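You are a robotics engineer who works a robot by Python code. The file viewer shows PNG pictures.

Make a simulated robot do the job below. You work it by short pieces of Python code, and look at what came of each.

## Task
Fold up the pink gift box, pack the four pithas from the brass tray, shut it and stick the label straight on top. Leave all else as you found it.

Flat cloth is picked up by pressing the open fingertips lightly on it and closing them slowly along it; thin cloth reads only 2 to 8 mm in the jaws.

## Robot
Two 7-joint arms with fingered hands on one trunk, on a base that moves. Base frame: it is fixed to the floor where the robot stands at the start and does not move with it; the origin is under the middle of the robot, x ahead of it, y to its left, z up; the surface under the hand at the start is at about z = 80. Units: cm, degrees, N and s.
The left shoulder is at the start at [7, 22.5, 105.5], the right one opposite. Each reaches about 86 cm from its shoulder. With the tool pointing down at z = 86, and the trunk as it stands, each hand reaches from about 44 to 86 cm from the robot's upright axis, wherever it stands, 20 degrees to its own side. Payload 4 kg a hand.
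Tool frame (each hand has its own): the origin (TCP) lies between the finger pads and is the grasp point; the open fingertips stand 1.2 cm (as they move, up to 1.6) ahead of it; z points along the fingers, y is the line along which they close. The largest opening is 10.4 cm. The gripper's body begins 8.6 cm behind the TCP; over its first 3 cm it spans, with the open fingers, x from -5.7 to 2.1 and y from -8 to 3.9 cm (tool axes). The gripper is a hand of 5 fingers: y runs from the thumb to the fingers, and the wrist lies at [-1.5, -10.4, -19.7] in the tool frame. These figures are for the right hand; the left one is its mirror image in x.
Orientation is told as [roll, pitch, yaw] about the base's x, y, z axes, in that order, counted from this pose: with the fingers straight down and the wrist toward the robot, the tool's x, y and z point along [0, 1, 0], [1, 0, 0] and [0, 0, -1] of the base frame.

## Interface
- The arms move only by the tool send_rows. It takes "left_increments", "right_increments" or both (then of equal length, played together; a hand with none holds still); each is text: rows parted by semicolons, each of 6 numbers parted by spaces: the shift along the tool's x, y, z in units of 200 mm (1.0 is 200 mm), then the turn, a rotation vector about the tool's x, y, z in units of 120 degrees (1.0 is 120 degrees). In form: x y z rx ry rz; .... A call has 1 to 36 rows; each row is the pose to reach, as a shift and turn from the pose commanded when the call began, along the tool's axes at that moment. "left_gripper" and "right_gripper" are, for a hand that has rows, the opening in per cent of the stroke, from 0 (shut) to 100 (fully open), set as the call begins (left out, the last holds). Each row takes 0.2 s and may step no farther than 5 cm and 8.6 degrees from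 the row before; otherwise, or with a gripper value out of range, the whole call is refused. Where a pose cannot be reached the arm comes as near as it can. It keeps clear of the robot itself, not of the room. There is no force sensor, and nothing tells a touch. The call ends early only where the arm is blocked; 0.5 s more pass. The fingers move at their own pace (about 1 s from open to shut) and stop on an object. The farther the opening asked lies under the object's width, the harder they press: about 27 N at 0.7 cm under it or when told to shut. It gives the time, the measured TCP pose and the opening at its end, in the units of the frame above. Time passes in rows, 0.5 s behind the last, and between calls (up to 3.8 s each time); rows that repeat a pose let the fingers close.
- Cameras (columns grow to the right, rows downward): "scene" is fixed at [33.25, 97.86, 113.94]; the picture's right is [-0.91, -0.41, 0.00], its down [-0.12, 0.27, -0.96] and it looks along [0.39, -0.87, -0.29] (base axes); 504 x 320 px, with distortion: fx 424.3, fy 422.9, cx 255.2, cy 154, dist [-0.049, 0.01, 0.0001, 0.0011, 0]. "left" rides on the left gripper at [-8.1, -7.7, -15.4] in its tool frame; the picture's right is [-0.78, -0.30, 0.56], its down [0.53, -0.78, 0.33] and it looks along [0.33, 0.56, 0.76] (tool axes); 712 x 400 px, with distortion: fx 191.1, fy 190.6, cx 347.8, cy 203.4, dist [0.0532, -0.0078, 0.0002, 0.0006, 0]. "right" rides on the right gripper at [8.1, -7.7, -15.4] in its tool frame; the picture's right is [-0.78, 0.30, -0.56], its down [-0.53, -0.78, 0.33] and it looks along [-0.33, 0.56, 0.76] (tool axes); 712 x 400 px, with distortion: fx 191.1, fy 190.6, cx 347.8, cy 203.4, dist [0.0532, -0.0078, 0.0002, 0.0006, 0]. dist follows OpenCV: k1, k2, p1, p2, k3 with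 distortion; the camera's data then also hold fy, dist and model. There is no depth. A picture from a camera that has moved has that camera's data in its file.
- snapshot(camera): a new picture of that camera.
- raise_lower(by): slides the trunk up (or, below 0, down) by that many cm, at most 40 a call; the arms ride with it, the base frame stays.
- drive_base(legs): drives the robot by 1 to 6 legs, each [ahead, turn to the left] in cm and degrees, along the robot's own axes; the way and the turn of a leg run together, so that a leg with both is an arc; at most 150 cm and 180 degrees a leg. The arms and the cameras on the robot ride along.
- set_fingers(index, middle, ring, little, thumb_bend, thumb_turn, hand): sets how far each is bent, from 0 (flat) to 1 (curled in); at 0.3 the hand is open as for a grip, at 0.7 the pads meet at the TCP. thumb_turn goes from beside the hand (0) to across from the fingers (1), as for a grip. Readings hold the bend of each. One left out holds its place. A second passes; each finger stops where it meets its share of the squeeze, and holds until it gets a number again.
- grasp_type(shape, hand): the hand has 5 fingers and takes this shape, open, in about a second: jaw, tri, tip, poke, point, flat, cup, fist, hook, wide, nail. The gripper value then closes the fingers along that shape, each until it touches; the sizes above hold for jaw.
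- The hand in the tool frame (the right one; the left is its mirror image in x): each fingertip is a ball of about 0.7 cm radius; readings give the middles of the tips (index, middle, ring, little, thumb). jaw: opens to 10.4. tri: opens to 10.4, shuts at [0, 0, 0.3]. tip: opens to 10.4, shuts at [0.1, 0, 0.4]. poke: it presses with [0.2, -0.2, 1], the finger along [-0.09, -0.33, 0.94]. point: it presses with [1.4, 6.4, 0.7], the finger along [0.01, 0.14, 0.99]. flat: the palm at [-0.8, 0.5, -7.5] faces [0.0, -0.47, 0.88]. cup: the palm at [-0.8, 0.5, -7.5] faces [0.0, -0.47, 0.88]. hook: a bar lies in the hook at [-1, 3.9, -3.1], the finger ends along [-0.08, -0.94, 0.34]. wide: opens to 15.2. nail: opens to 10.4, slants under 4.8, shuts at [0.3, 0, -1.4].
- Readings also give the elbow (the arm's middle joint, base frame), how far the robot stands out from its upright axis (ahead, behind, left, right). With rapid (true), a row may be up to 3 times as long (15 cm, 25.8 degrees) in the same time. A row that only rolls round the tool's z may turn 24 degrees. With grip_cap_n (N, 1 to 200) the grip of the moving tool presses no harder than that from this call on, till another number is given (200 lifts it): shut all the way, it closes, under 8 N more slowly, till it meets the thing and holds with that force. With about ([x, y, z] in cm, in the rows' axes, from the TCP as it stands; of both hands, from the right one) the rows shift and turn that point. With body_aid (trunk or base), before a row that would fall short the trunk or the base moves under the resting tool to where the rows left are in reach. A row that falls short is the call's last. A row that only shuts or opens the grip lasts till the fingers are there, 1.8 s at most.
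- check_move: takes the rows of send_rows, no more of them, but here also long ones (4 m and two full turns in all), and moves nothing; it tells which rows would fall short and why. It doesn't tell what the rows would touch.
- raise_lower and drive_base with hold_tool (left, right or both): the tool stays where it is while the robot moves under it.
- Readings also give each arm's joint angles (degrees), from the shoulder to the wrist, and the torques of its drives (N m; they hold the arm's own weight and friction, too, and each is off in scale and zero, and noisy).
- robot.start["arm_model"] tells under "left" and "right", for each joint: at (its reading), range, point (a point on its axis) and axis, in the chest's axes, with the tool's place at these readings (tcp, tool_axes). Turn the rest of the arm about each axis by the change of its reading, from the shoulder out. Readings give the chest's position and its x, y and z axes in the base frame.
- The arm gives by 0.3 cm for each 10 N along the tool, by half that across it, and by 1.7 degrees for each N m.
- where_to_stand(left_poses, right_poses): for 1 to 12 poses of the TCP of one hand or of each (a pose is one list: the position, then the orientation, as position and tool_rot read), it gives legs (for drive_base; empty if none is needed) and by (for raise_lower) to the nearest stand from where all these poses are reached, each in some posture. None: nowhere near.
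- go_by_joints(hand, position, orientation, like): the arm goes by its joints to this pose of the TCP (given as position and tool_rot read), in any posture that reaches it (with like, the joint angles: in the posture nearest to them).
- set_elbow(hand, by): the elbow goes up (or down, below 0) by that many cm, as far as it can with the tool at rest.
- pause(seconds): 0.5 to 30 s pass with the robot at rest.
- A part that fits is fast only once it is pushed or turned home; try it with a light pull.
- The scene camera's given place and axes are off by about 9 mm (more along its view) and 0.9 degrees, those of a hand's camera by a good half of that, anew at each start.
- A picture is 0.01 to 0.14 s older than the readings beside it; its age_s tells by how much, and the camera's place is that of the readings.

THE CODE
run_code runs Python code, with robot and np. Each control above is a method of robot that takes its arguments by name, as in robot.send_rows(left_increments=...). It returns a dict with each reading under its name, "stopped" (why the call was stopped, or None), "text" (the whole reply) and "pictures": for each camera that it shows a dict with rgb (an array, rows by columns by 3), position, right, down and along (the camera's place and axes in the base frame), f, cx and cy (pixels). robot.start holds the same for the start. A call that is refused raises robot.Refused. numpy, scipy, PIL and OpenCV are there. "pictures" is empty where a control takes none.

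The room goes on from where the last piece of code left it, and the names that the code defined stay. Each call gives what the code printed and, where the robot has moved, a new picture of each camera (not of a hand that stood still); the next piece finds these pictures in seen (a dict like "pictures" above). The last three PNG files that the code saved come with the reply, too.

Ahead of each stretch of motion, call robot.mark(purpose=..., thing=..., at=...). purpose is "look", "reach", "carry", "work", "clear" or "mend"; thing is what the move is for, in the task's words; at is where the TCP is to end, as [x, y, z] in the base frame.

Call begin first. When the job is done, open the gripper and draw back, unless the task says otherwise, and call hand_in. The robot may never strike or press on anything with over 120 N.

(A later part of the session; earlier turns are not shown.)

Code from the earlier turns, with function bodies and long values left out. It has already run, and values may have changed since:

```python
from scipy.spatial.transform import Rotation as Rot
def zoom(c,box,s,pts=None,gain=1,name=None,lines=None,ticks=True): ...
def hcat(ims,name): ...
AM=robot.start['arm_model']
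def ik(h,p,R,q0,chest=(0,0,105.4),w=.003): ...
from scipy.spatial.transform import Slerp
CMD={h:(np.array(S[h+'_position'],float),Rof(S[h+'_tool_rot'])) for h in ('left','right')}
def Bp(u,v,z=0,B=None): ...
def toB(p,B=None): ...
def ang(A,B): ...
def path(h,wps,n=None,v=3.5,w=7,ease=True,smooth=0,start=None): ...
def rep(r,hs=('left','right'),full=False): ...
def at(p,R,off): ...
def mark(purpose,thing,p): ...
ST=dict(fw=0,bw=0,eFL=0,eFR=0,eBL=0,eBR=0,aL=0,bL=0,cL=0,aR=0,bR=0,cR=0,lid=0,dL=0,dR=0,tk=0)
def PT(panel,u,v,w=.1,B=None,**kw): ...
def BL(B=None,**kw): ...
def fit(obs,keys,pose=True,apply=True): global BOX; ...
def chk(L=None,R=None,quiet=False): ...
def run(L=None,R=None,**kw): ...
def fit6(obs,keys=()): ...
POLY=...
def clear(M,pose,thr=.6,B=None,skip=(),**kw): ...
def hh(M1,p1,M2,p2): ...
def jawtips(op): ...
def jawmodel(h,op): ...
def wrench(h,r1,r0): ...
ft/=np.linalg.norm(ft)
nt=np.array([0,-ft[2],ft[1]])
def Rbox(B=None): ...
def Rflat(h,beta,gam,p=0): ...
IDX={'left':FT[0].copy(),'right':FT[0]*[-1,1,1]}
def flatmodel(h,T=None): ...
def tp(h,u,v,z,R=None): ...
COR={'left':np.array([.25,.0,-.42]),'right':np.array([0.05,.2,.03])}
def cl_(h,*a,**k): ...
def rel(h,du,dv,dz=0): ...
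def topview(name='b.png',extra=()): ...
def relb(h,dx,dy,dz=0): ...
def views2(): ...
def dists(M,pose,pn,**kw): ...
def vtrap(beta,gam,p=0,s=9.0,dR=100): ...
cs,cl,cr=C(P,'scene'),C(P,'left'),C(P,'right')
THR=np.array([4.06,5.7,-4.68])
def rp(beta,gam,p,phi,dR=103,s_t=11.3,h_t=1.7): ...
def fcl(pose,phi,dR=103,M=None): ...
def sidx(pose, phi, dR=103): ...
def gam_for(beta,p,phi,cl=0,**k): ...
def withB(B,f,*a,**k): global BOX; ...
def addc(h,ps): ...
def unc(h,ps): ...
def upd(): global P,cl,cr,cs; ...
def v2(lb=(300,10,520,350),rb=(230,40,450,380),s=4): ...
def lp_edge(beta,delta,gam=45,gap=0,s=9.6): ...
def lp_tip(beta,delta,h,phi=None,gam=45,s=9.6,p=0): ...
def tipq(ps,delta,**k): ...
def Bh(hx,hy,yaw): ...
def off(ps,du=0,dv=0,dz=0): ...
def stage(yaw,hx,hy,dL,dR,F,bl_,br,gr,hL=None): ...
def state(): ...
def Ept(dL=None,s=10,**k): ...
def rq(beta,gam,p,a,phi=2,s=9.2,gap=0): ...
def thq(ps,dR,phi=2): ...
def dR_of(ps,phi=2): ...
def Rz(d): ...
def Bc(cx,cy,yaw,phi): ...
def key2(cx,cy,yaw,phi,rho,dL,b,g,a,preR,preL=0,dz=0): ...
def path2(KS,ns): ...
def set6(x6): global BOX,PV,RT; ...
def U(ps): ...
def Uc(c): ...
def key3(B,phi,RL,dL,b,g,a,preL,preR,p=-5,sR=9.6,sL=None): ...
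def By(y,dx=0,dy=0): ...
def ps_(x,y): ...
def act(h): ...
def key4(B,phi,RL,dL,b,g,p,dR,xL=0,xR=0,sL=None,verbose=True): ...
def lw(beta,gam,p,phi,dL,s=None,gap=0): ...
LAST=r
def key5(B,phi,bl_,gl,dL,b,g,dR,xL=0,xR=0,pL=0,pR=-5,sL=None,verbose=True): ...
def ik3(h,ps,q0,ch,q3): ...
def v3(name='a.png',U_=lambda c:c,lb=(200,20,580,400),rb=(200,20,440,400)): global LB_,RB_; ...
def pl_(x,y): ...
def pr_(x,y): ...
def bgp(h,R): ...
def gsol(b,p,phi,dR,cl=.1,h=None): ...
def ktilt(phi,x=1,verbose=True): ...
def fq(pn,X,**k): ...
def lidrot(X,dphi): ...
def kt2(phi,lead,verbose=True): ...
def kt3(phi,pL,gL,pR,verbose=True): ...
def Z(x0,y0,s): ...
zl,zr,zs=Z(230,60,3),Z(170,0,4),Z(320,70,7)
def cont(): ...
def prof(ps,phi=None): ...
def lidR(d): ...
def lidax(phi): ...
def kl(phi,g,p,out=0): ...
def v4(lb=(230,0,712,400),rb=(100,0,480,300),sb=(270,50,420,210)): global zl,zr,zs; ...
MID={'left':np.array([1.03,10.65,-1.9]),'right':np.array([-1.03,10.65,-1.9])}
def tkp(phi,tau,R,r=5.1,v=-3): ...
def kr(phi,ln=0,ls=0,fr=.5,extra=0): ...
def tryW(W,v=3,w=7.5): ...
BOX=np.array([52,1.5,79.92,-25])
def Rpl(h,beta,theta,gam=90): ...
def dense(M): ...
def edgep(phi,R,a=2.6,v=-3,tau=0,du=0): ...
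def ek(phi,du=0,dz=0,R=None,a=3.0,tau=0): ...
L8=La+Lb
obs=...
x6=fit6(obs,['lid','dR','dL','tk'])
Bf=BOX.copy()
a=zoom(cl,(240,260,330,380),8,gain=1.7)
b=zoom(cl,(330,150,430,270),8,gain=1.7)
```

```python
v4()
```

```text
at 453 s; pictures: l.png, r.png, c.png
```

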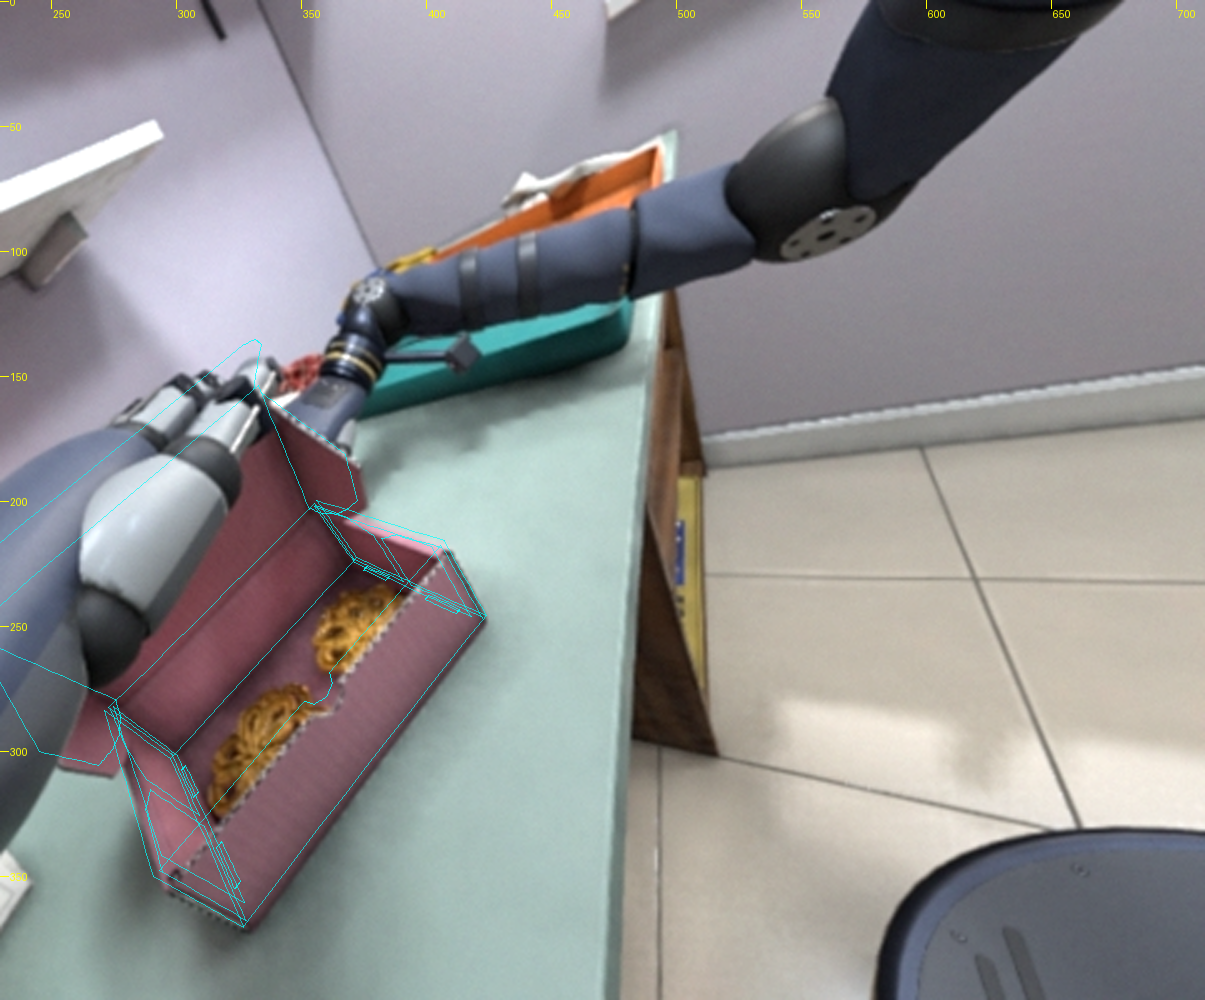

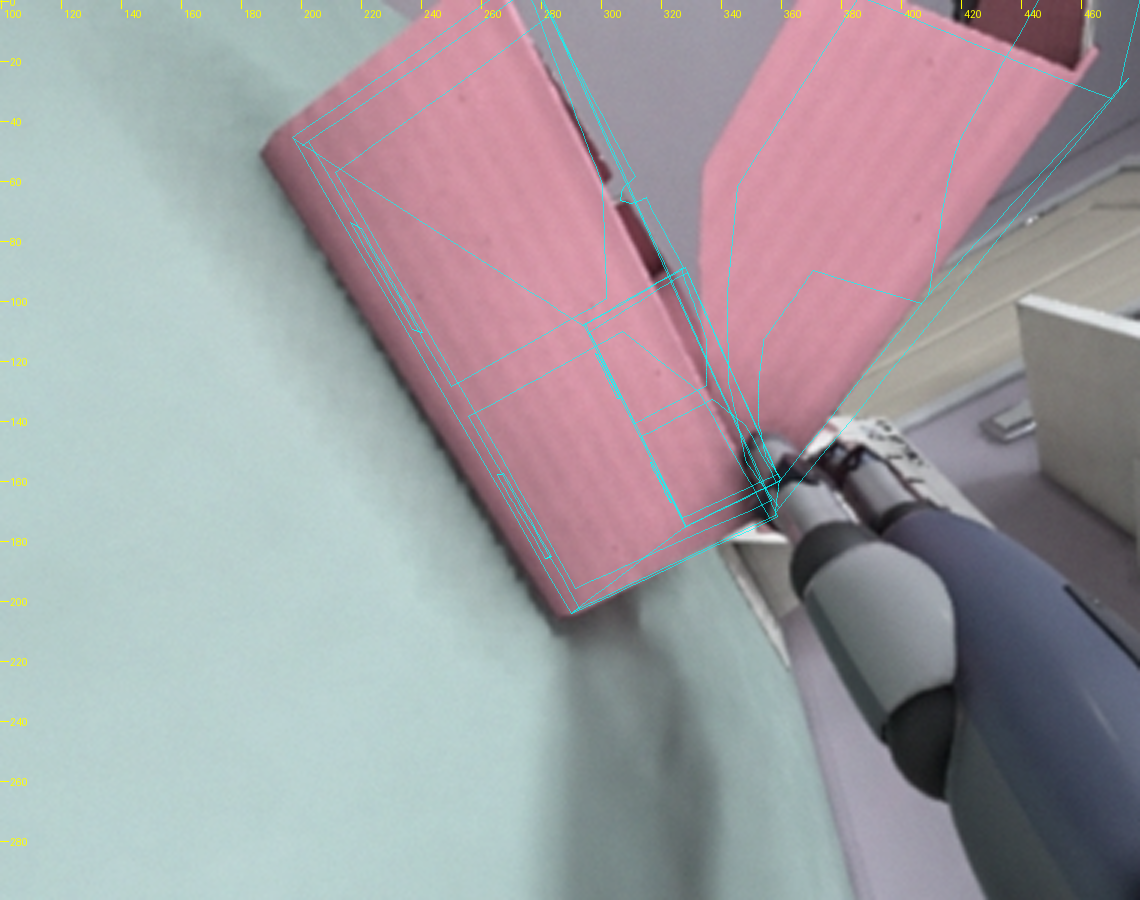

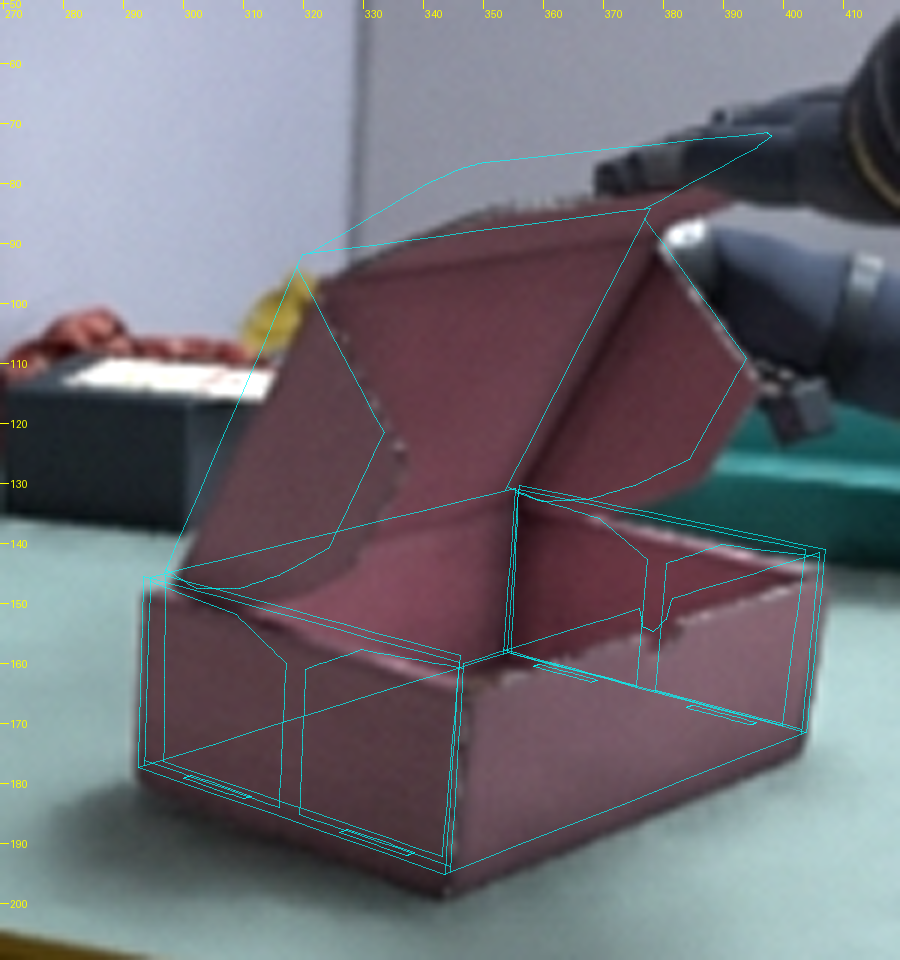

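```python
print(POLY.keys())
print({k:np.round(np.array(v),2).tolist() for k,v in POLY.items() if k in('lid','tk','dL','dR','fw')})
```

```text
dict_keys(['base', 'fw', 'bw', 'lid', 'tk', 'eFL', 'eBL', 'dL', 'owL', 'topL', 'iwL', 'eFR', 'eBR', 'dR', 'owR', 'topR', 'iwR'])
{'fw': [[-14.72, -11.28], [-7.25, -11.28], [-7.25, 11.28], [-14.72, 11.28]], 'lid': [[14.74, -10.55], [28.8, -10.55], [28.8, 10.55], [14.74, 10.55]], 'tk': [[28.8, -10.4], [34.5, -10.4], [35.8, -9.0], [35.8, 9.0], [34.5, 10.4], [28.8, 10.4]], 'dL': [[14.95, 10.55], [15.4, 12.3], [16.9, 14.2], [18.6, 15.6], [20.94, 17.08], [25.87, 17.1], [28.3, 10.55]], 'dR': [[14.95, -10.55], [15.4, -12.3], [16.9, -14.2], [18.6, -15.6], [20.94, -17.08], [25.87, -17.1], [28.3, -10.55]]}
at 453 s; pictures: none, as the robot has not moved
```

```python
BOX=np.array(Bf,float)
np.set_printoptions(precision=2,suppress=True)
state()
print('COR',COR)
FLf=flatmodel('left',LAST['left_fingertips']);FRn=flatmodel('right',LAST['right_fingertips'])
print('R clear',clear(FRn,act('right'),2.0))
print('left now',toB(act('left')[0]),bgp('left',act('left')[1]),'cmd',toB(CMD['left'][0]))
for tau in (34,45,55,65,75,90,103):
    print(tau,'edge',toB(PT('tk',35.8,0,0,tk=tau)),'r5',toB(PT('tk',33.9,0,-.72,tk=tau)))
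print(AM['left']['range'])
print(LAST['left_joint angles'],LAST['right_joint angles'])
print(ft,nt,IDX,MID,THR)
```

```text
{'idx-tk+': 1.0, 'ring-tk-': -0.1, 'mid1-tk-': 0.9, 'mid-tk-': -0.3, 'ring1-tk-': 0.3, 'lit-tk-': -0.5, 'lit1-tk-': 0.7} [[-6.55, -5.76, 24.38], [-4.33, -4.55, 24.11], [-3.77, -2.17, 24.0], [-4.68, 1.19, 24.08], [-11.95, -5.39, 24.86]]
{'idx-lid-': 0.1, 'idx1-lid-': 0.6, 'th-lid+': 0.6, 'idx2-lid-': 1.1, 'th-eBR-': 1.2, 'idx1-dR+': 0.9, 'th-dR-': 0.3, 'idx2-dR-': 1.1, 'th-owR-': 1.0, 'th-topR-': 1.0, 'th-iwR+': 1.2} [[6.73, -6.85, 10.82], [8.4, -5.12, 11.82], [10.61, -5.46, 12.71], [13.26, -7.53, 13.59], [5.58, -11.78, 9.48]]
COR {'left': array([ 0.25,  0.08, -0.2 ]), 'right': array([ 0.05,  0.2 , -0.02])}
R clear {'th-bw+': 1.7, 'idx-lid-': 0.1, 'idx1-lid-': 0.6, 'th-lid+': 0.6, 'idx2-lid-': 1.1, 'th-eBR-': 1.2, 'idx-dR+': 1.4, 'idx1-dR+': 0.9, 'th-dR-': 0.3, 'idx2-dR-': 1.1, 'th-owR-': 1.0, 'th-topR-': 1.0, 'th-iwR+': 1.2}
left now [-12.45  -1.23  17.65] (np.float64(35.20462070231529), np.float64(82.60176982748774), np.float64(1.2046811707847522)) cmd [-12.44  -1.2   17.33]
34 edge [-4.83  0.   23.9 ] r5 [-2.82 -0.   23.56]
45 edge [-5.41 -0.   22.7 ] r5 [-3.38 -0.   22.74]
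55 edge [-5.73 -0.   21.52] r5 [-3.74  0.   21.92]
65 edge [-5.84  0.   20.3 ] r5 [-3.95  0.   21.04]
75 edge [-5.74 -0.   19.09] r5 [-4.    0.   20.14]
90 edge [-5.2   0.   17.34] r5 [-3.79  0.   18.81]
103 edge [-4.38 -0.   15.99] r5 [-3.34  0.   17.73]
[[-66.0, 170.0], [-23.0, 147.0], [-147.0, 147.0], [2.0, 144.0], [-164.0, 164.0], [-115.0, 115.0], [-172.0, 172.0]]
[64.8, 64.6, -72.1, 133.5, 72.0, -29.3, 15.8] [30.1, 25.3, -15.1, 78.7, 94.6, -69.6, -94.3]
[0.   0.88 0.47] [ 0.   -0.47  0.88] {'left': array([-1.15,  9.62, -2.41]), 'right': array([ 1.15,  9.62, -2.41])} {'left': array([ 1.03, 10.65, -1.9 ]), 'right': array([-1.03, 10.65, -1.9 ])} [ 4.06  5.7  -4.68]
at 453 s; pictures: none, as the robot has not moved
```

```python
RL=CMD['left'][1]
Tl=np.array(LAST['left_fingertips']);RING=Tl[2].copy()
def ringp(u,z,v=-2.2,R=None): 
    R=RL if R is None else R
    return addc('left',at(Bp(u,v,z),R,RING))
wps=[ringp(-3.3,22.8),ringp(-3.3,21.1),ringp(-3.6,19.6),ringp(-3.65,18.6),ringp(-3.2,17.5)]
for w in wps:
    ps=unc('left',w)
    for tau in np.arange(20,130,1.):
        if dists(FLf,ps,'tk',tk=tau)[0].min()>0 and (dists(FLf,ps,'tk',tk=tau)[1][np.argmin(dists(FLf,ps,'tk',tk=tau)[0])]<0): break
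    print(tau,clear(FLf,ps,.6,tk=tau),hh(FLf,ps,FRn,act('right')))
L=path('left',wps,n=13)
print(chk(L))
r0=LAST
mark('work','tuck flap of the gift box',L[-1][0])
r=run(L)
print(wrench('left',r,r0))
upd();v4()
```

```text
47.0 {'idx-tk-': 0.2, 'ring-tk-': 0.3, 'mid-tk-': 0.2, 'ring1-tk-': 0.6, 'lit-tk-': 0.1, 'lit1-tk-': 0.4} (14.8, np.str_('mid'), np.str_('idx'))
65.0 {'lit-tk-': 0.2, 'idx-tk-': 0.6, 'ring-tk-': 0.1, 'mid-tk-': 0.2} (13.6, np.str_('mid'), np.str_('idx'))
83.0 {'lit-tk-': 0.4, 'ring-tk-': 0.1, 'mid-tk-': 0.4} (12.8, np.str_('mid'), np.str_('idx'))
93.0 {'lit-tk-': 0.5, 'ring-tk-': 0.0, 'mid-tk-': 0.4} (12.3, np.str_('mid'), np.str_('idx'))
106.0 {'ring-tk-': 0.0, 'mid-tk-': 0.5} (11.3, np.str_('mid'), np.str_('idx'))
13 rows: every row is in reach
True
t 455.9 chest [-2.2, 0.01, 114.73]
left pos [40.7   6.3  91.25] err [-0.14  0.01  0.27] rot err [ 0.2  -0.62  0.05] open 9.58 flat elbow [19.23, 50.79, 105.93]
   q [56.5, 62.6, -75.4, 129.2, 63.9, -23.5, 13.8] tq [9.81, 3.26, 5.77, 2.18, 0.05, 0.74, 0.25]
   bend [0.01, 0.0, 0.0, 0.0, 0.7, 0.0] tips [[-1.06, 9.65, -2.51], [1.1, 10.65, -2.02], [3.32, 9.7, -2.38], [5.51, 7.57, -3.72], [-4.02, 5.57, -4.73]]
   tips in box [[-5.88, -5.62, 18.01], [-3.74, -4.5, 17.74], [-3.32, -2.12, 17.34], [-4.13, 1.11, 17.29], [-11.35, -5.37, 18.53]]
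[ 1.05  3.25  3.39 -0.21  0.22 -0.94]
at 456 s; pictures: scene, left, l.png, r.png, c.png
```

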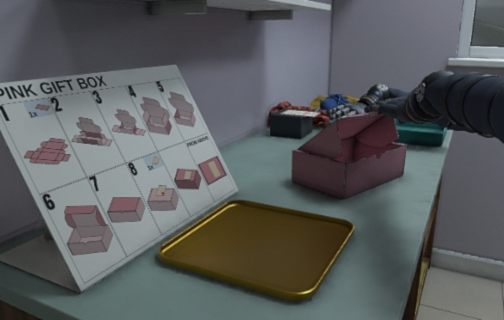

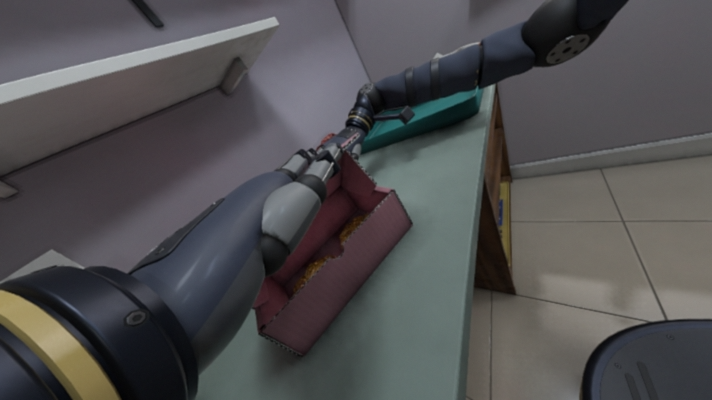

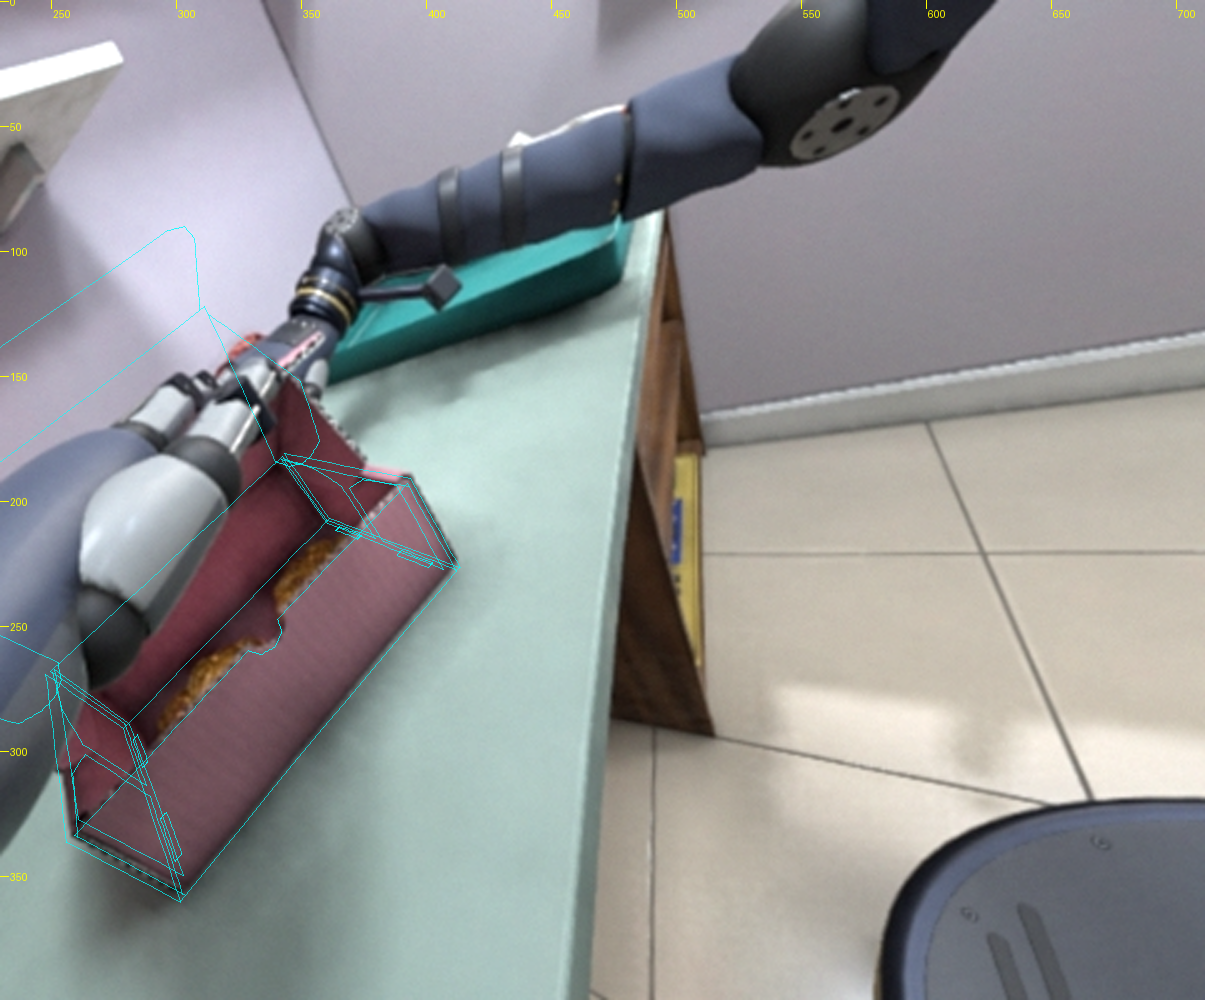

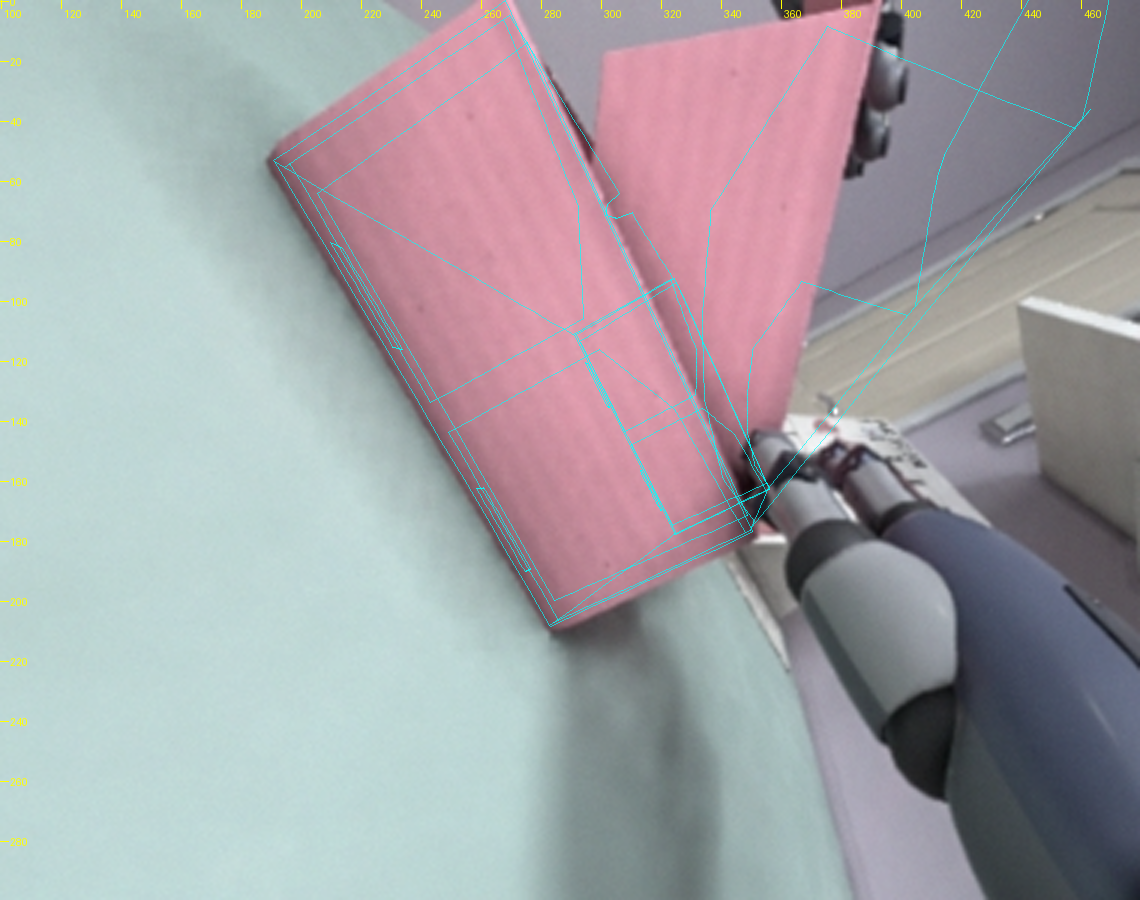

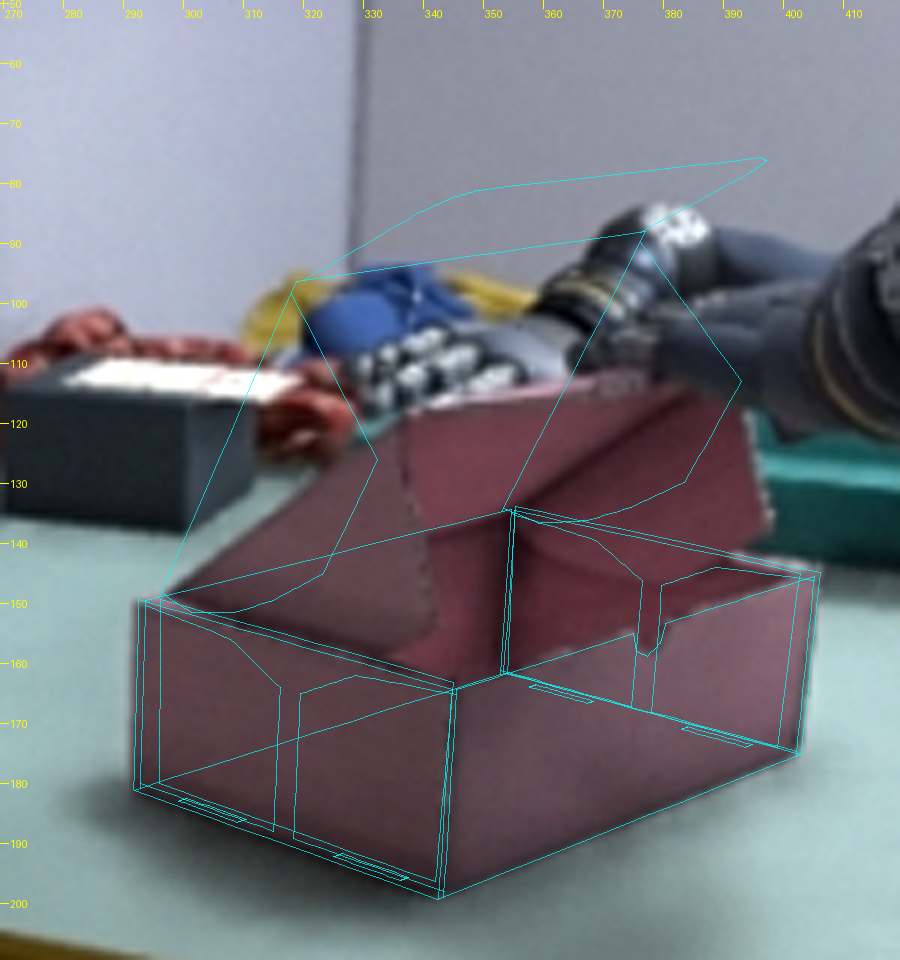

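```python
obs=[(cs,'lid',(28.85,10.6),zs(402,410)),(cs,'dL',(25.87,17.1),zs(438,632)),(cs,'dR',(25.87,-17.1),zs(772,540)),(cr,'dR',(25.87,-17.1),zr(606,52)),(cl,'dR',(25.87,-17.1),zl(364,462)),
(cs,'base',(-7.3,11.7,0),zs(440,900)),(cs,'base',(7.3,11.7,0),zs(135,790)),(cs,'base',(-7.3,-11.7,0),zs(800,757)),(cr,'base',(-7.3,-11.7,0),zr(268,160)),(cr,'base',(7.3,-11.7,0),zr(552,632)),(cl,'base',(-7.3,11.7,0),zl(182,897)),(cl,'base',(-7.3,-11.7,0),zl(458,566))]
ST['tk']=38
fit(obs,['lid','dL','dR'])
zoom(cs,(315,90,415,170),12,gain=1.6,name='c0.png')
zoom(cs,(315,90,415,170),12,gain=1.6,lines=BL(),name='c.png')
zoom(cl,(230,100,430,370),4,gain=1.8,lines=BL(),name='l.png')
```

```text
box [ 52.09   2.32  79.92 -24.5 ] {'lid': 51.6, 'dL': 91.8, 'dR': 87.6} res [0.7, 1.6, 2.4, 3.6, 2.1, 0.7, 0.6, 0.4, 0.9, 1.7, 1.5, 1.5]
at 456 s; pictures: c0.png, c.png, l.png
```

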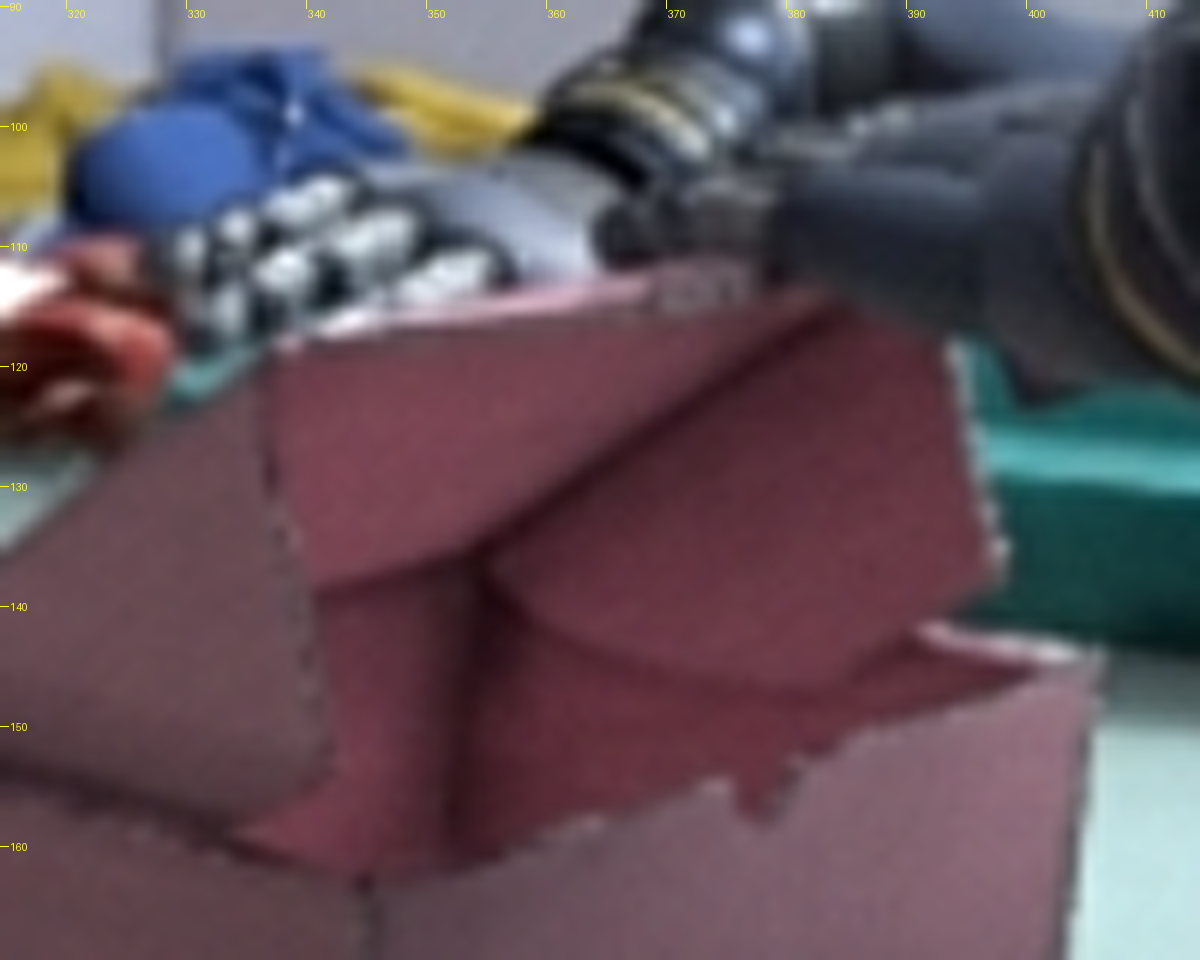

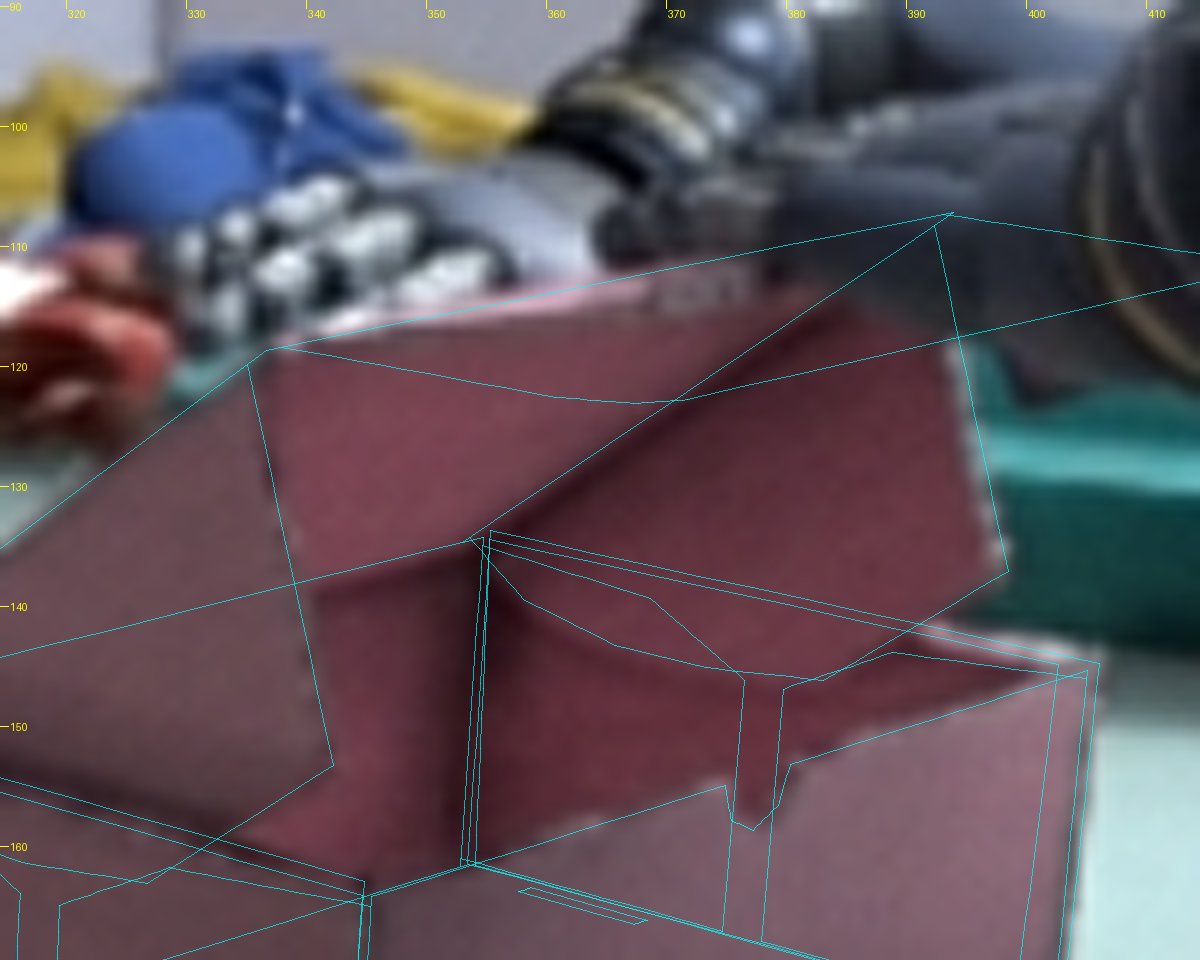

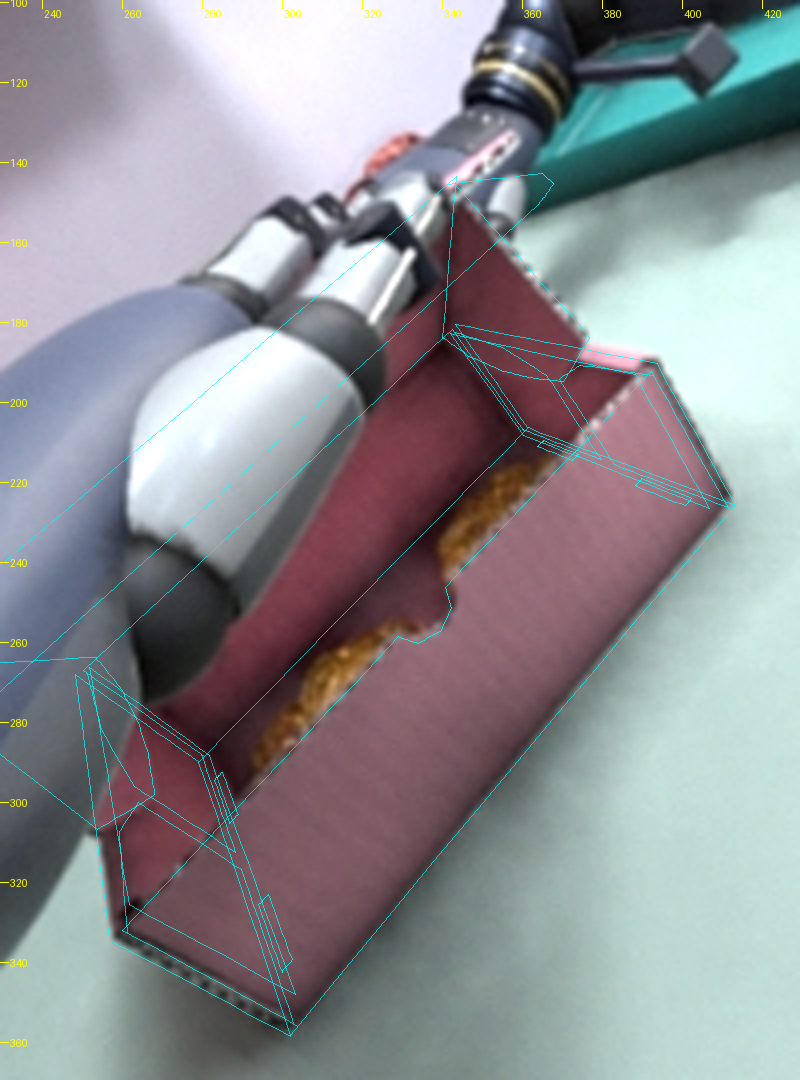

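```python
ST.update(dL=90,dR=90,tk=27)
JR=jawmodel('right',100);JT=jawtips(100)
def Rcl(inc,psi):
    i,p=np.radians([inc,psi]);y=np.array([np.cos(i),0,-np.sin(i)]);z0=np.array([-np.sin(i),0,-np.cos(i)]);v=np.array([0,1.,0])
    z=np.cos(p)*z0+np.sin(p)*v;x=np.cross(y,z);return Rbox()@np.c_[x,y,z]
def clamp(phi,inc,psi,vth=-1,gap=.1,lift=0,T=None):
    T=JT if T is None else T
    R=Rcl(inc,psi);Tb=(Rbox().T@R@T.T).T
    u0=7.3+.7+gap-Tb[:4,0].min();ut=u0+Tb[4,0];f=np.radians(phi)
    zt=7.59+(7.15-ut)/np.tan(f)+(.7+.1)/np.sin(f)+lift
    p=Bp(u0,vth-Tb[4,1],zt-Tb[4,2]);return (p,R)
q0=np.array(LAST['right_joint angles']);ch=np.array(LAST['chest position'])
for psi in (20,30,45,60):
  for inc in (42,48):
    ps=clamp(53,inc,psi);q,e=ik('right',ps[0],ps[1],q0,ch)
    print(psi,inc,'turn',round(ang(CMD['right'][1],ps[1])),'q',q.round(),round(e,2),np.round(toB(ps[0]+JT@ps[1].T),1).tolist(),clear(JR,ps,.6,lid=53),hh(JR,ps,FLf,act('left')))
```

```text
20 42 turn 142 q [  49.   -6.  -15.   76.   24. -115.   65.] 0.01 [[8.6, -0.4, 6.3], [8.2, -2.0, 5.8], [8.1, -3.7, 5.6], [8.7, -5.8, 6.8], [-0.3, -1.0, 14.2]] {'idx-bw-': 0.6, 'ring-bw-': 0.1, 'mid-bw-': 0.1, 'th-lid-': -0.0} (3.3, np.str_('th'), np.str_('ring'))
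20 48 turn 146 q [  53.   -0.  -23.   68.   39. -110.   69.] 0.01 [[8.7, -0.4, 4.7], [8.2, -2.0, 4.3], [8.1, -3.7, 4.1], [8.8, -5.8, 5.1], [0.6, -1.0, 13.5]] {'ring-bw-': 0.1, 'mid-bw-': 0.1, 'th-lid-': -0.0} (4.4, np.str_('th'), np.str_('ring'))
30 42 turn 145 q [  47.    6.  -26.   83.   42. -103.   80.] 0.01 [[9.0, -0.4, 6.2], [8.4, -1.9, 5.5], [8.1, -3.5, 5.0], [8.5, -5.8, 5.9], [0.0, -1.0, 14.0]] {'lit-bw-': 0.4, 'ring-bw-': 0.1, 'mid-bw-': 0.3, 'th-lid-': -0.0} (3.6, np.str_('th'), np.str_('ring'))
30 48 turn 149 q [  49.    6.  -26.   76.   46. -103.   79.] 0.01 [[9.1, -0.4, 4.5], [8.4, -1.9, 3.9], [8.1, -3.5, 3.5], [8.6, -5.8, 4.3], [1.0, -1.0, 13.2]] {'lit-bw-': 0.5, 'ring-bw-': 0.1, 'mid-bw-': 0.4, 'th-lid-': -0.0} (4.8, np.str_('th'), np.str_('ring'))
45 42 turn 150 q [  35.  -16.    3.   92.   14. -105.   64.] 0.01 [[9.5, -0.5, 5.9], [8.7, -1.6, 5.0], [8.1, -3.1, 4.2], [8.1, -5.5, 4.7], [0.4, -1.0, 13.6]] {'lit-bw-': 0.1, 'ring-bw-': 0.1, 'th-lid-': -0.0} (4.2, np.str_('th'), np.str_('ring'))
45 48 turn 154 q [ 39.   7. -20.  86.  44. -94.  86.] 0.01 [[9.7, -0.5, 4.3], [8.7, -1.6, 3.4], [8.1, -3.1, 2.7], [8.1, -5.5, 3.2], [1.4, -1.0, 12.9]] {'lit-bw-': 0.1, 'lit2-bw-': 0.4, 'ring-bw-': 0.1, 'palm-bw-': 0.4, 'lit2-lid-': 0.4, 'th-lid-': -0.0, 'palm-lid-': 0.5} (5.4, np.str_('th'), np.str_('ring'))
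60 42 turn 155 q [ 26. -17.   6.  98.  17. -94.  68.] 0.01 [[10.4, -0.6, 5.5], [9.3, -1.4, 4.3], [8.6, -2.6, 3.3], [8.1, -5.0, 3.3], [1.2, -1.0, 13.1]] {'ring-bw-': 0.5, 'palm-bw-': -1.0, 'lit-bw-': 0.1, 'ring2-bw-': 0.3, 'lit2-bw-': -0.9, 'lit2-lid+': -0.7, 'ring2-lid-': 0.3, 'th-lid-': -0.0, 'palm-lid-': -1.0, 'lit2-eBR+': 0.3, 'palm-eBR+': -0.2, 'lit2-dR+': -0.2, 'palm-dR-': -0.6, 'palm-owR+': -0.2, 'lit2-topR+': 0.2, 'palm-topR-': -0.4, 'lit2-iwR-': 0.2, 'palm-iwR-': -0.3} (5.1, np.str_('th'), np.str_('ring'))
60 48 turn 160 q [ 28. -14.   5.  93.  22. -95.  73.] 0.01 [[10.6, -0.6, 3.7], [9.4, -1.4, 2.7], [8.6, -2.6, 1.8], [8.1, -5.0, 1.8], [2.3, -1.0, 12.3]] {'lit-bw-': 0.1, 'lit2-bw-': -0.5, 'ring-bw-': 0.5, 'palm-bw-': -1.0, 'th-lid-': -0.0, 'palm-lid-': -1.0, 'lit2-eBR+': 0.5, 'palm-eBR+': -0.7, 'palm-dR-': -0.8, 'palm-owR+': -0.6, 'palm-topR+': -0.6, 'lit2-iwR-': 0.5, 'palm-iwR-': -0.3} (6.4, np.str_('th'), np.str_('ring'))
at 456 s; pictures: none, as the robot has not moved
```

```python
Tr0=np.array(LAST['right_fingertips']);print(Tr0,LAST['right_bend'])
Tp=Tr0.copy();Tp[3]=[-4.3,5.7,-1.9];Tp[4]=Tr0[4]+nt*1.2+[-.2,0,0]
FRp=flatmodel('right',Tp)
def cradle(phi,T,beta=88,dg=3,p=6,vl=-3.2,gap=.1,lift=0):
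    R=Rflat('right',beta,phi+dg,p);Tb=(Rbox().T@R@T.T).T
    u0=7.33+.7+gap-Tb[3,0];ut=u0+Tb[4,0];f=np.radians(phi)
    zt=7.59+(7.15-ut)/np.tan(f)+(.72+.1+lift)/np.sin(f)
    return (Bp(u0,vl-Tb[3,1],zt-Tb[4,2]),R)
for dg in (-6,-3,0,3):
  for p in (3,6):
    ps=cradle(53,Tp,dg=dg,p=p);q,e=ik('right',ps[0],ps[1],q0,ch)
    print(dg,p,'turn',round(ang(CMD['right'][1],ps[1])),'q',q.round(),round(e,2),np.round(toB(ps[0]+Tp@ps[1].T),1).tolist(),clear(FRp,ps,.7,lid=53),hh(FRp,ps,FLf,act('left')))
print(toB(PT('lid',14.74,0,0)),toB(PT('lid',28.8,0,0,lid=53)),toB(PT('bw',14.7,0,0)))
```

```text
[[ 1.24  9.56 -2.5 ]
 [-1.05 10.62 -1.86]
 [-3.29  9.84 -2.3 ]
 [-5.5   7.56 -3.7 ]
 [ 4.06  5.61 -4.76]] [0.01, 0.0, 0.0, 0.0, 0.7, 0.0]
-6 3 turn 71 q [ 30.  22. -23.  82.  92. -70. -21.] 0.0 [[5.8, 0.3, 10.5], [7.5, 1.4, 8.9], [9.1, 0.3, 7.4], [8.1, -3.2, 5.2], [3.0, -4.1, 11.7]] {'lit-bw-': 0.1, 'lit2-bw-': 0.5, 'lit1-bw-': 0.4, 'mid-bw-': 0.5, 'th2-lid-': 0.2, 'idx-lid-': 0.7, 'th-lid-': -0.1, 'mid-lid-': 0.4, 'th2-dR-': 0.2} (7.4, np.str_('th'), np.str_('ring'))
-6 6 turn 72 q [ 31.  21. -23.  83.  89. -72. -17.] 0.0 [[5.8, 0.6, 10.3], [7.5, 1.6, 8.6], [9.1, 0.5, 7.1], [8.1, -3.2, 5.1], [3.0, -3.8, 11.7]] {'lit-bw-': 0.1, 'lit2-bw-': 0.5, 'lit1-bw-': 0.4, 'mid-bw-': 0.2, 'th2-lid-': 0.4, 'idx-lid-': 0.5, 'th-lid-': -0.1, 'mid-lid-': 0.1, 'th2-dR+': 0.5} (7.4, np.str_('th'), np.str_('ring'))
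-3 3 turn 68 q [ 30.  22. -22.  84.  90. -70. -21.] 0.0 [[5.5, 0.3, 10.9], [7.3, 1.4, 9.3], [9.0, 0.3, 8.0], [8.1, -3.2, 5.7], [2.7, -4.1, 12.0]] {'lit-bw-': 0.1, 'lit2-bw-': 0.5, 'lit1-bw-': 0.4, 'th2-lid-': 0.2, 'th-lid-': -0.1, 'mid-lid-': 0.6, 'th2-dR-': 0.3} (7.0, np.str_('th'), np.str_('ring'))
-3 6 turn 69 q [ 31.  21. -23.  84.  87. -72. -18.] 0.0 [[5.5, 0.5, 10.7], [7.3, 1.6, 9.0], [9.0, 0.5, 7.7], [8.1, -3.2, 5.7], [2.7, -3.8, 12.0]] {'lit-bw-': 0.1, 'lit2-bw-': 0.5, 'lit1-bw-': 0.4, 'mid-bw-': 0.7, 'th2-lid-': 0.5, 'idx-lid-': 0.6, 'th-lid-': -0.1, 'mid-lid-': 0.4, 'th2-dR+': 0.5} (7.0, np.str_('th'), np.str_('ring'))
0 3 turn 65 q [ 29.  22. -22.  85.  88. -70. -22.] 0.0 [[5.2, 0.3, 11.3], [7.1, 1.4, 9.8], [8.8, 0.4, 8.5], [8.1, -3.2, 6.2], [2.3, -4.1, 12.2]] {'lit-bw-': 0.1, 'lit2-bw-': 0.5, 'lit1-bw-': 0.4, 'lit-lid-': 0.6, 'th2-lid-': 0.3, 'lit2-lid-': 0.5, 'lit1-lid-': 0.5, 'th-lid-': -0.1, 'th2-dR-': 0.3} (6.6, np.str_('th'), np.str_('ring'))
0 6 turn 66 q [ 31.  21. -22.  86.  86. -72. -19.] 0.0 [[5.3, 0.5, 11.1], [7.1, 1.6, 9.5], [8.8, 0.5, 8.3], [8.1, -3.2, 6.2], [2.4, -3.8, 12.2]] {'lit-bw-': 0.1, 'lit2-bw-': 0.5, 'lit1-bw-': 0.4, 'mid-lid-': 0.6, 'lit-lid-': 0.6, 'th2-lid-': 0.6, 'lit2-lid-': 0.5, 'lit1-lid-': 0.5, 'th-lid-': -0.1, 'th2-dR+': 0.6} (6.6, np.str_('th'), np.str_('ring'))
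3 3 turn 62 q [ 29.  22. -21.  87.  87. -70. -23.] 0.0 [[5.0, 0.3, 11.7], [6.9, 1.4, 10.3], [8.7, 0.4, 9.1], [8.1, -3.2, 6.8], [2.0, -4.1, 12.5]] {'lit-bw-': 0.1, 'lit2-bw-': 0.4, 'lit1-bw-': 0.4, 'lit-lid-': 0.4, 'th2-lid-': 0.4, 'lit2-lid-': 0.5, 'lit1-lid-': 0.4, 'th-lid-': -0.1, 'th2-dR-': 0.4} (6.3, np.str_('th'), np.str_('ring'))
3 6 turn 63 q [ 30.  21. -22.  88.  84. -72. -20.] 0.0 [[5.0, 0.5, 11.4], [6.9, 1.6, 10.0], [8.7, 0.5, 8.8], [8.1, -3.2, 6.7], [2.1, -3.8, 12.5]] {'lit-bw-': 0.1, 'lit2-bw-': 0.5, 'lit1-bw-': 0.4, 'lit-lid-': 0.4, 'th2-lid-': 0.6, 'lit2-lid-': 0.5, 'lit1-lid-': 0.4, 'th-lid-': -0.1, 'th2-dR+': 0.7} (6.2, np.str_('th'), np.str_('ring'))
[ 7.29 -0.    7.67] [-3.96 -0.   16.1 ] [7.33 0.   7.55]
at 456 s; pictures: none, as the robot has not moved
```

```python
psC=cradle(53,Tp,dg=-1,p=5,vl=-2.8)
hov=addc('right',off(psC,1.3,0,1.0))
c0=CMD['right']
sl_=Slerp([0,1],Rot.from_matrix([c0[1],hov[1]]))
thp0=c0[0]+c0[1]@Tr0[4];thp1=hov[0]+hov[1]@Tr0[4]
wps=[]
for t in (.15,.3,.5,.75,1):
    R=sl_(t).as_matrix();p=thp0+(thp1-thp0)*t+np.array([0,0,1.5])*np.sin(np.pi*t**.7)
    wps.append(at(p,R,Tr0[4]))
Rr=path('right',wps,v=3,w=6.5)
for w in Rr: print(clear(FRn,unc('right',w),.8),hh(FRn,w,FLf,act('left'))[0])
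print(clear(FRp,unc('right',hov),1.5), len(Rr), chk(None,Rr))
```

```text
{'th-lid-': 0.1, 'th-dR-': 0.1} 11.2
{'th-lid-': 0.7, 'th-dR+': 0.7} 10.7
{} 10.4
{} 9.9
{} 9.3
{} 8.8
{} 8.4
{} 8.1
{} 7.7
{} 7.4
{} 7.2
{} 7.1
12 rows: every row is in reach
{'lit-bw-': 1.4, 'lit-lid-': 1.5, 'th-lid-': 1.4} 12 True
at 456 s; pictures: scene
```

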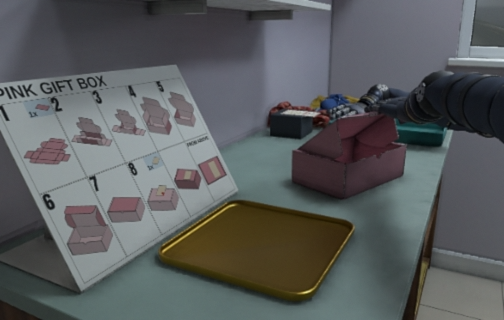

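```python
wps=[]
for t,zl_ in ((.03,.8),(.15,1.5),(.3,1.7),(.5,1.5),(.75,.8),(1,0)):
    R=sl_(t).as_matrix();p=thp0+(thp1-thp0)*t+np.array([0,0,zl_])
    wps.append(at(p,R,Tr0[4]))
Rr=path('right',wps,v=3,w=6.5)
print([clear(FRn,unc('right',w),.8) for w in Rr[:3]])
mark('reach','lid and back wall of the gift box',addc('right',psC)[0])
r=run(None,Rr)
r=robot.set_fingers(little=.3,thumb_turn=.2,hand='right');LAST=r;rep(r,['right'])
upd();v4(rb=(130,0,560,330))
```

```text
[{'th-lid-': 0.4, 'th-dR-': 0.5}, {}, {}]
t 458.8 chest [-2.2, 0.01, 114.73]
right pos [52.27 -5.09 86.46] err [ 0.01 -0.14 -0.02] rot err [-0.26 -0.08 -0.15] open 9.61 flat elbow [23.36, -33.94, 89.83]
   q [33.2, 21.8, -23.5, 83.1, 88.1, -71.0, -19.2] tq [13.26, 2.94, 3.94, 5.07, 1.1, 1.02, -0.31]
   bend [0.01, 0.0, 0.0, 0.0, 0.7, 0.0] tips [[1.24, 9.56, -2.5], [-1.05, 10.62, -1.86], [-3.29, 9.84, -2.3], [-5.5, 7.56, -3.7], [4.06, 5.61, -4.76]]
   tips in box [[6.68, 0.95, 11.95], [8.49, 1.98, 10.39], [10.23, 0.9, 9.12], [11.96, -1.94, 8.13], [4.35, -3.33, 14.17]]
t 460.1 chest [-2.2, 0.01, 114.73]
right pos [52.25 -5.11 86.44] err [-0.01 -0.16 -0.04] rot err [-0.19 -0.15 -0.15] open 3.73 fingers elbow [23.3, -33.73, 89.76]
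   q [33.1, 21.8, -23.5, 83.1, 88.2, -71.0, -19.4] tq [13.78, 2.6, 4.29, 4.84, 1.1, 0.93, -0.31]
   bend [0.01, 0.0, 0.0, 0.3, 0.32, 0.06] tips [[1.24, 9.56, -2.5], [-1.05, 10.62, -1.86], [-3.29, 9.84, -2.3], [-4.73, 5.71, -1.86], [3.89, 5.43, -4.06]]
   tips in box [[6.66, 0.92, 11.94], [8.48, 1.95, 10.39], [10.22, 0.87, 9.11], [9.78, -2.77, 6.69], [4.05, -3.24, 13.48]]
at 460 s; pictures: scene, right, l.png, r.png, c.png
```

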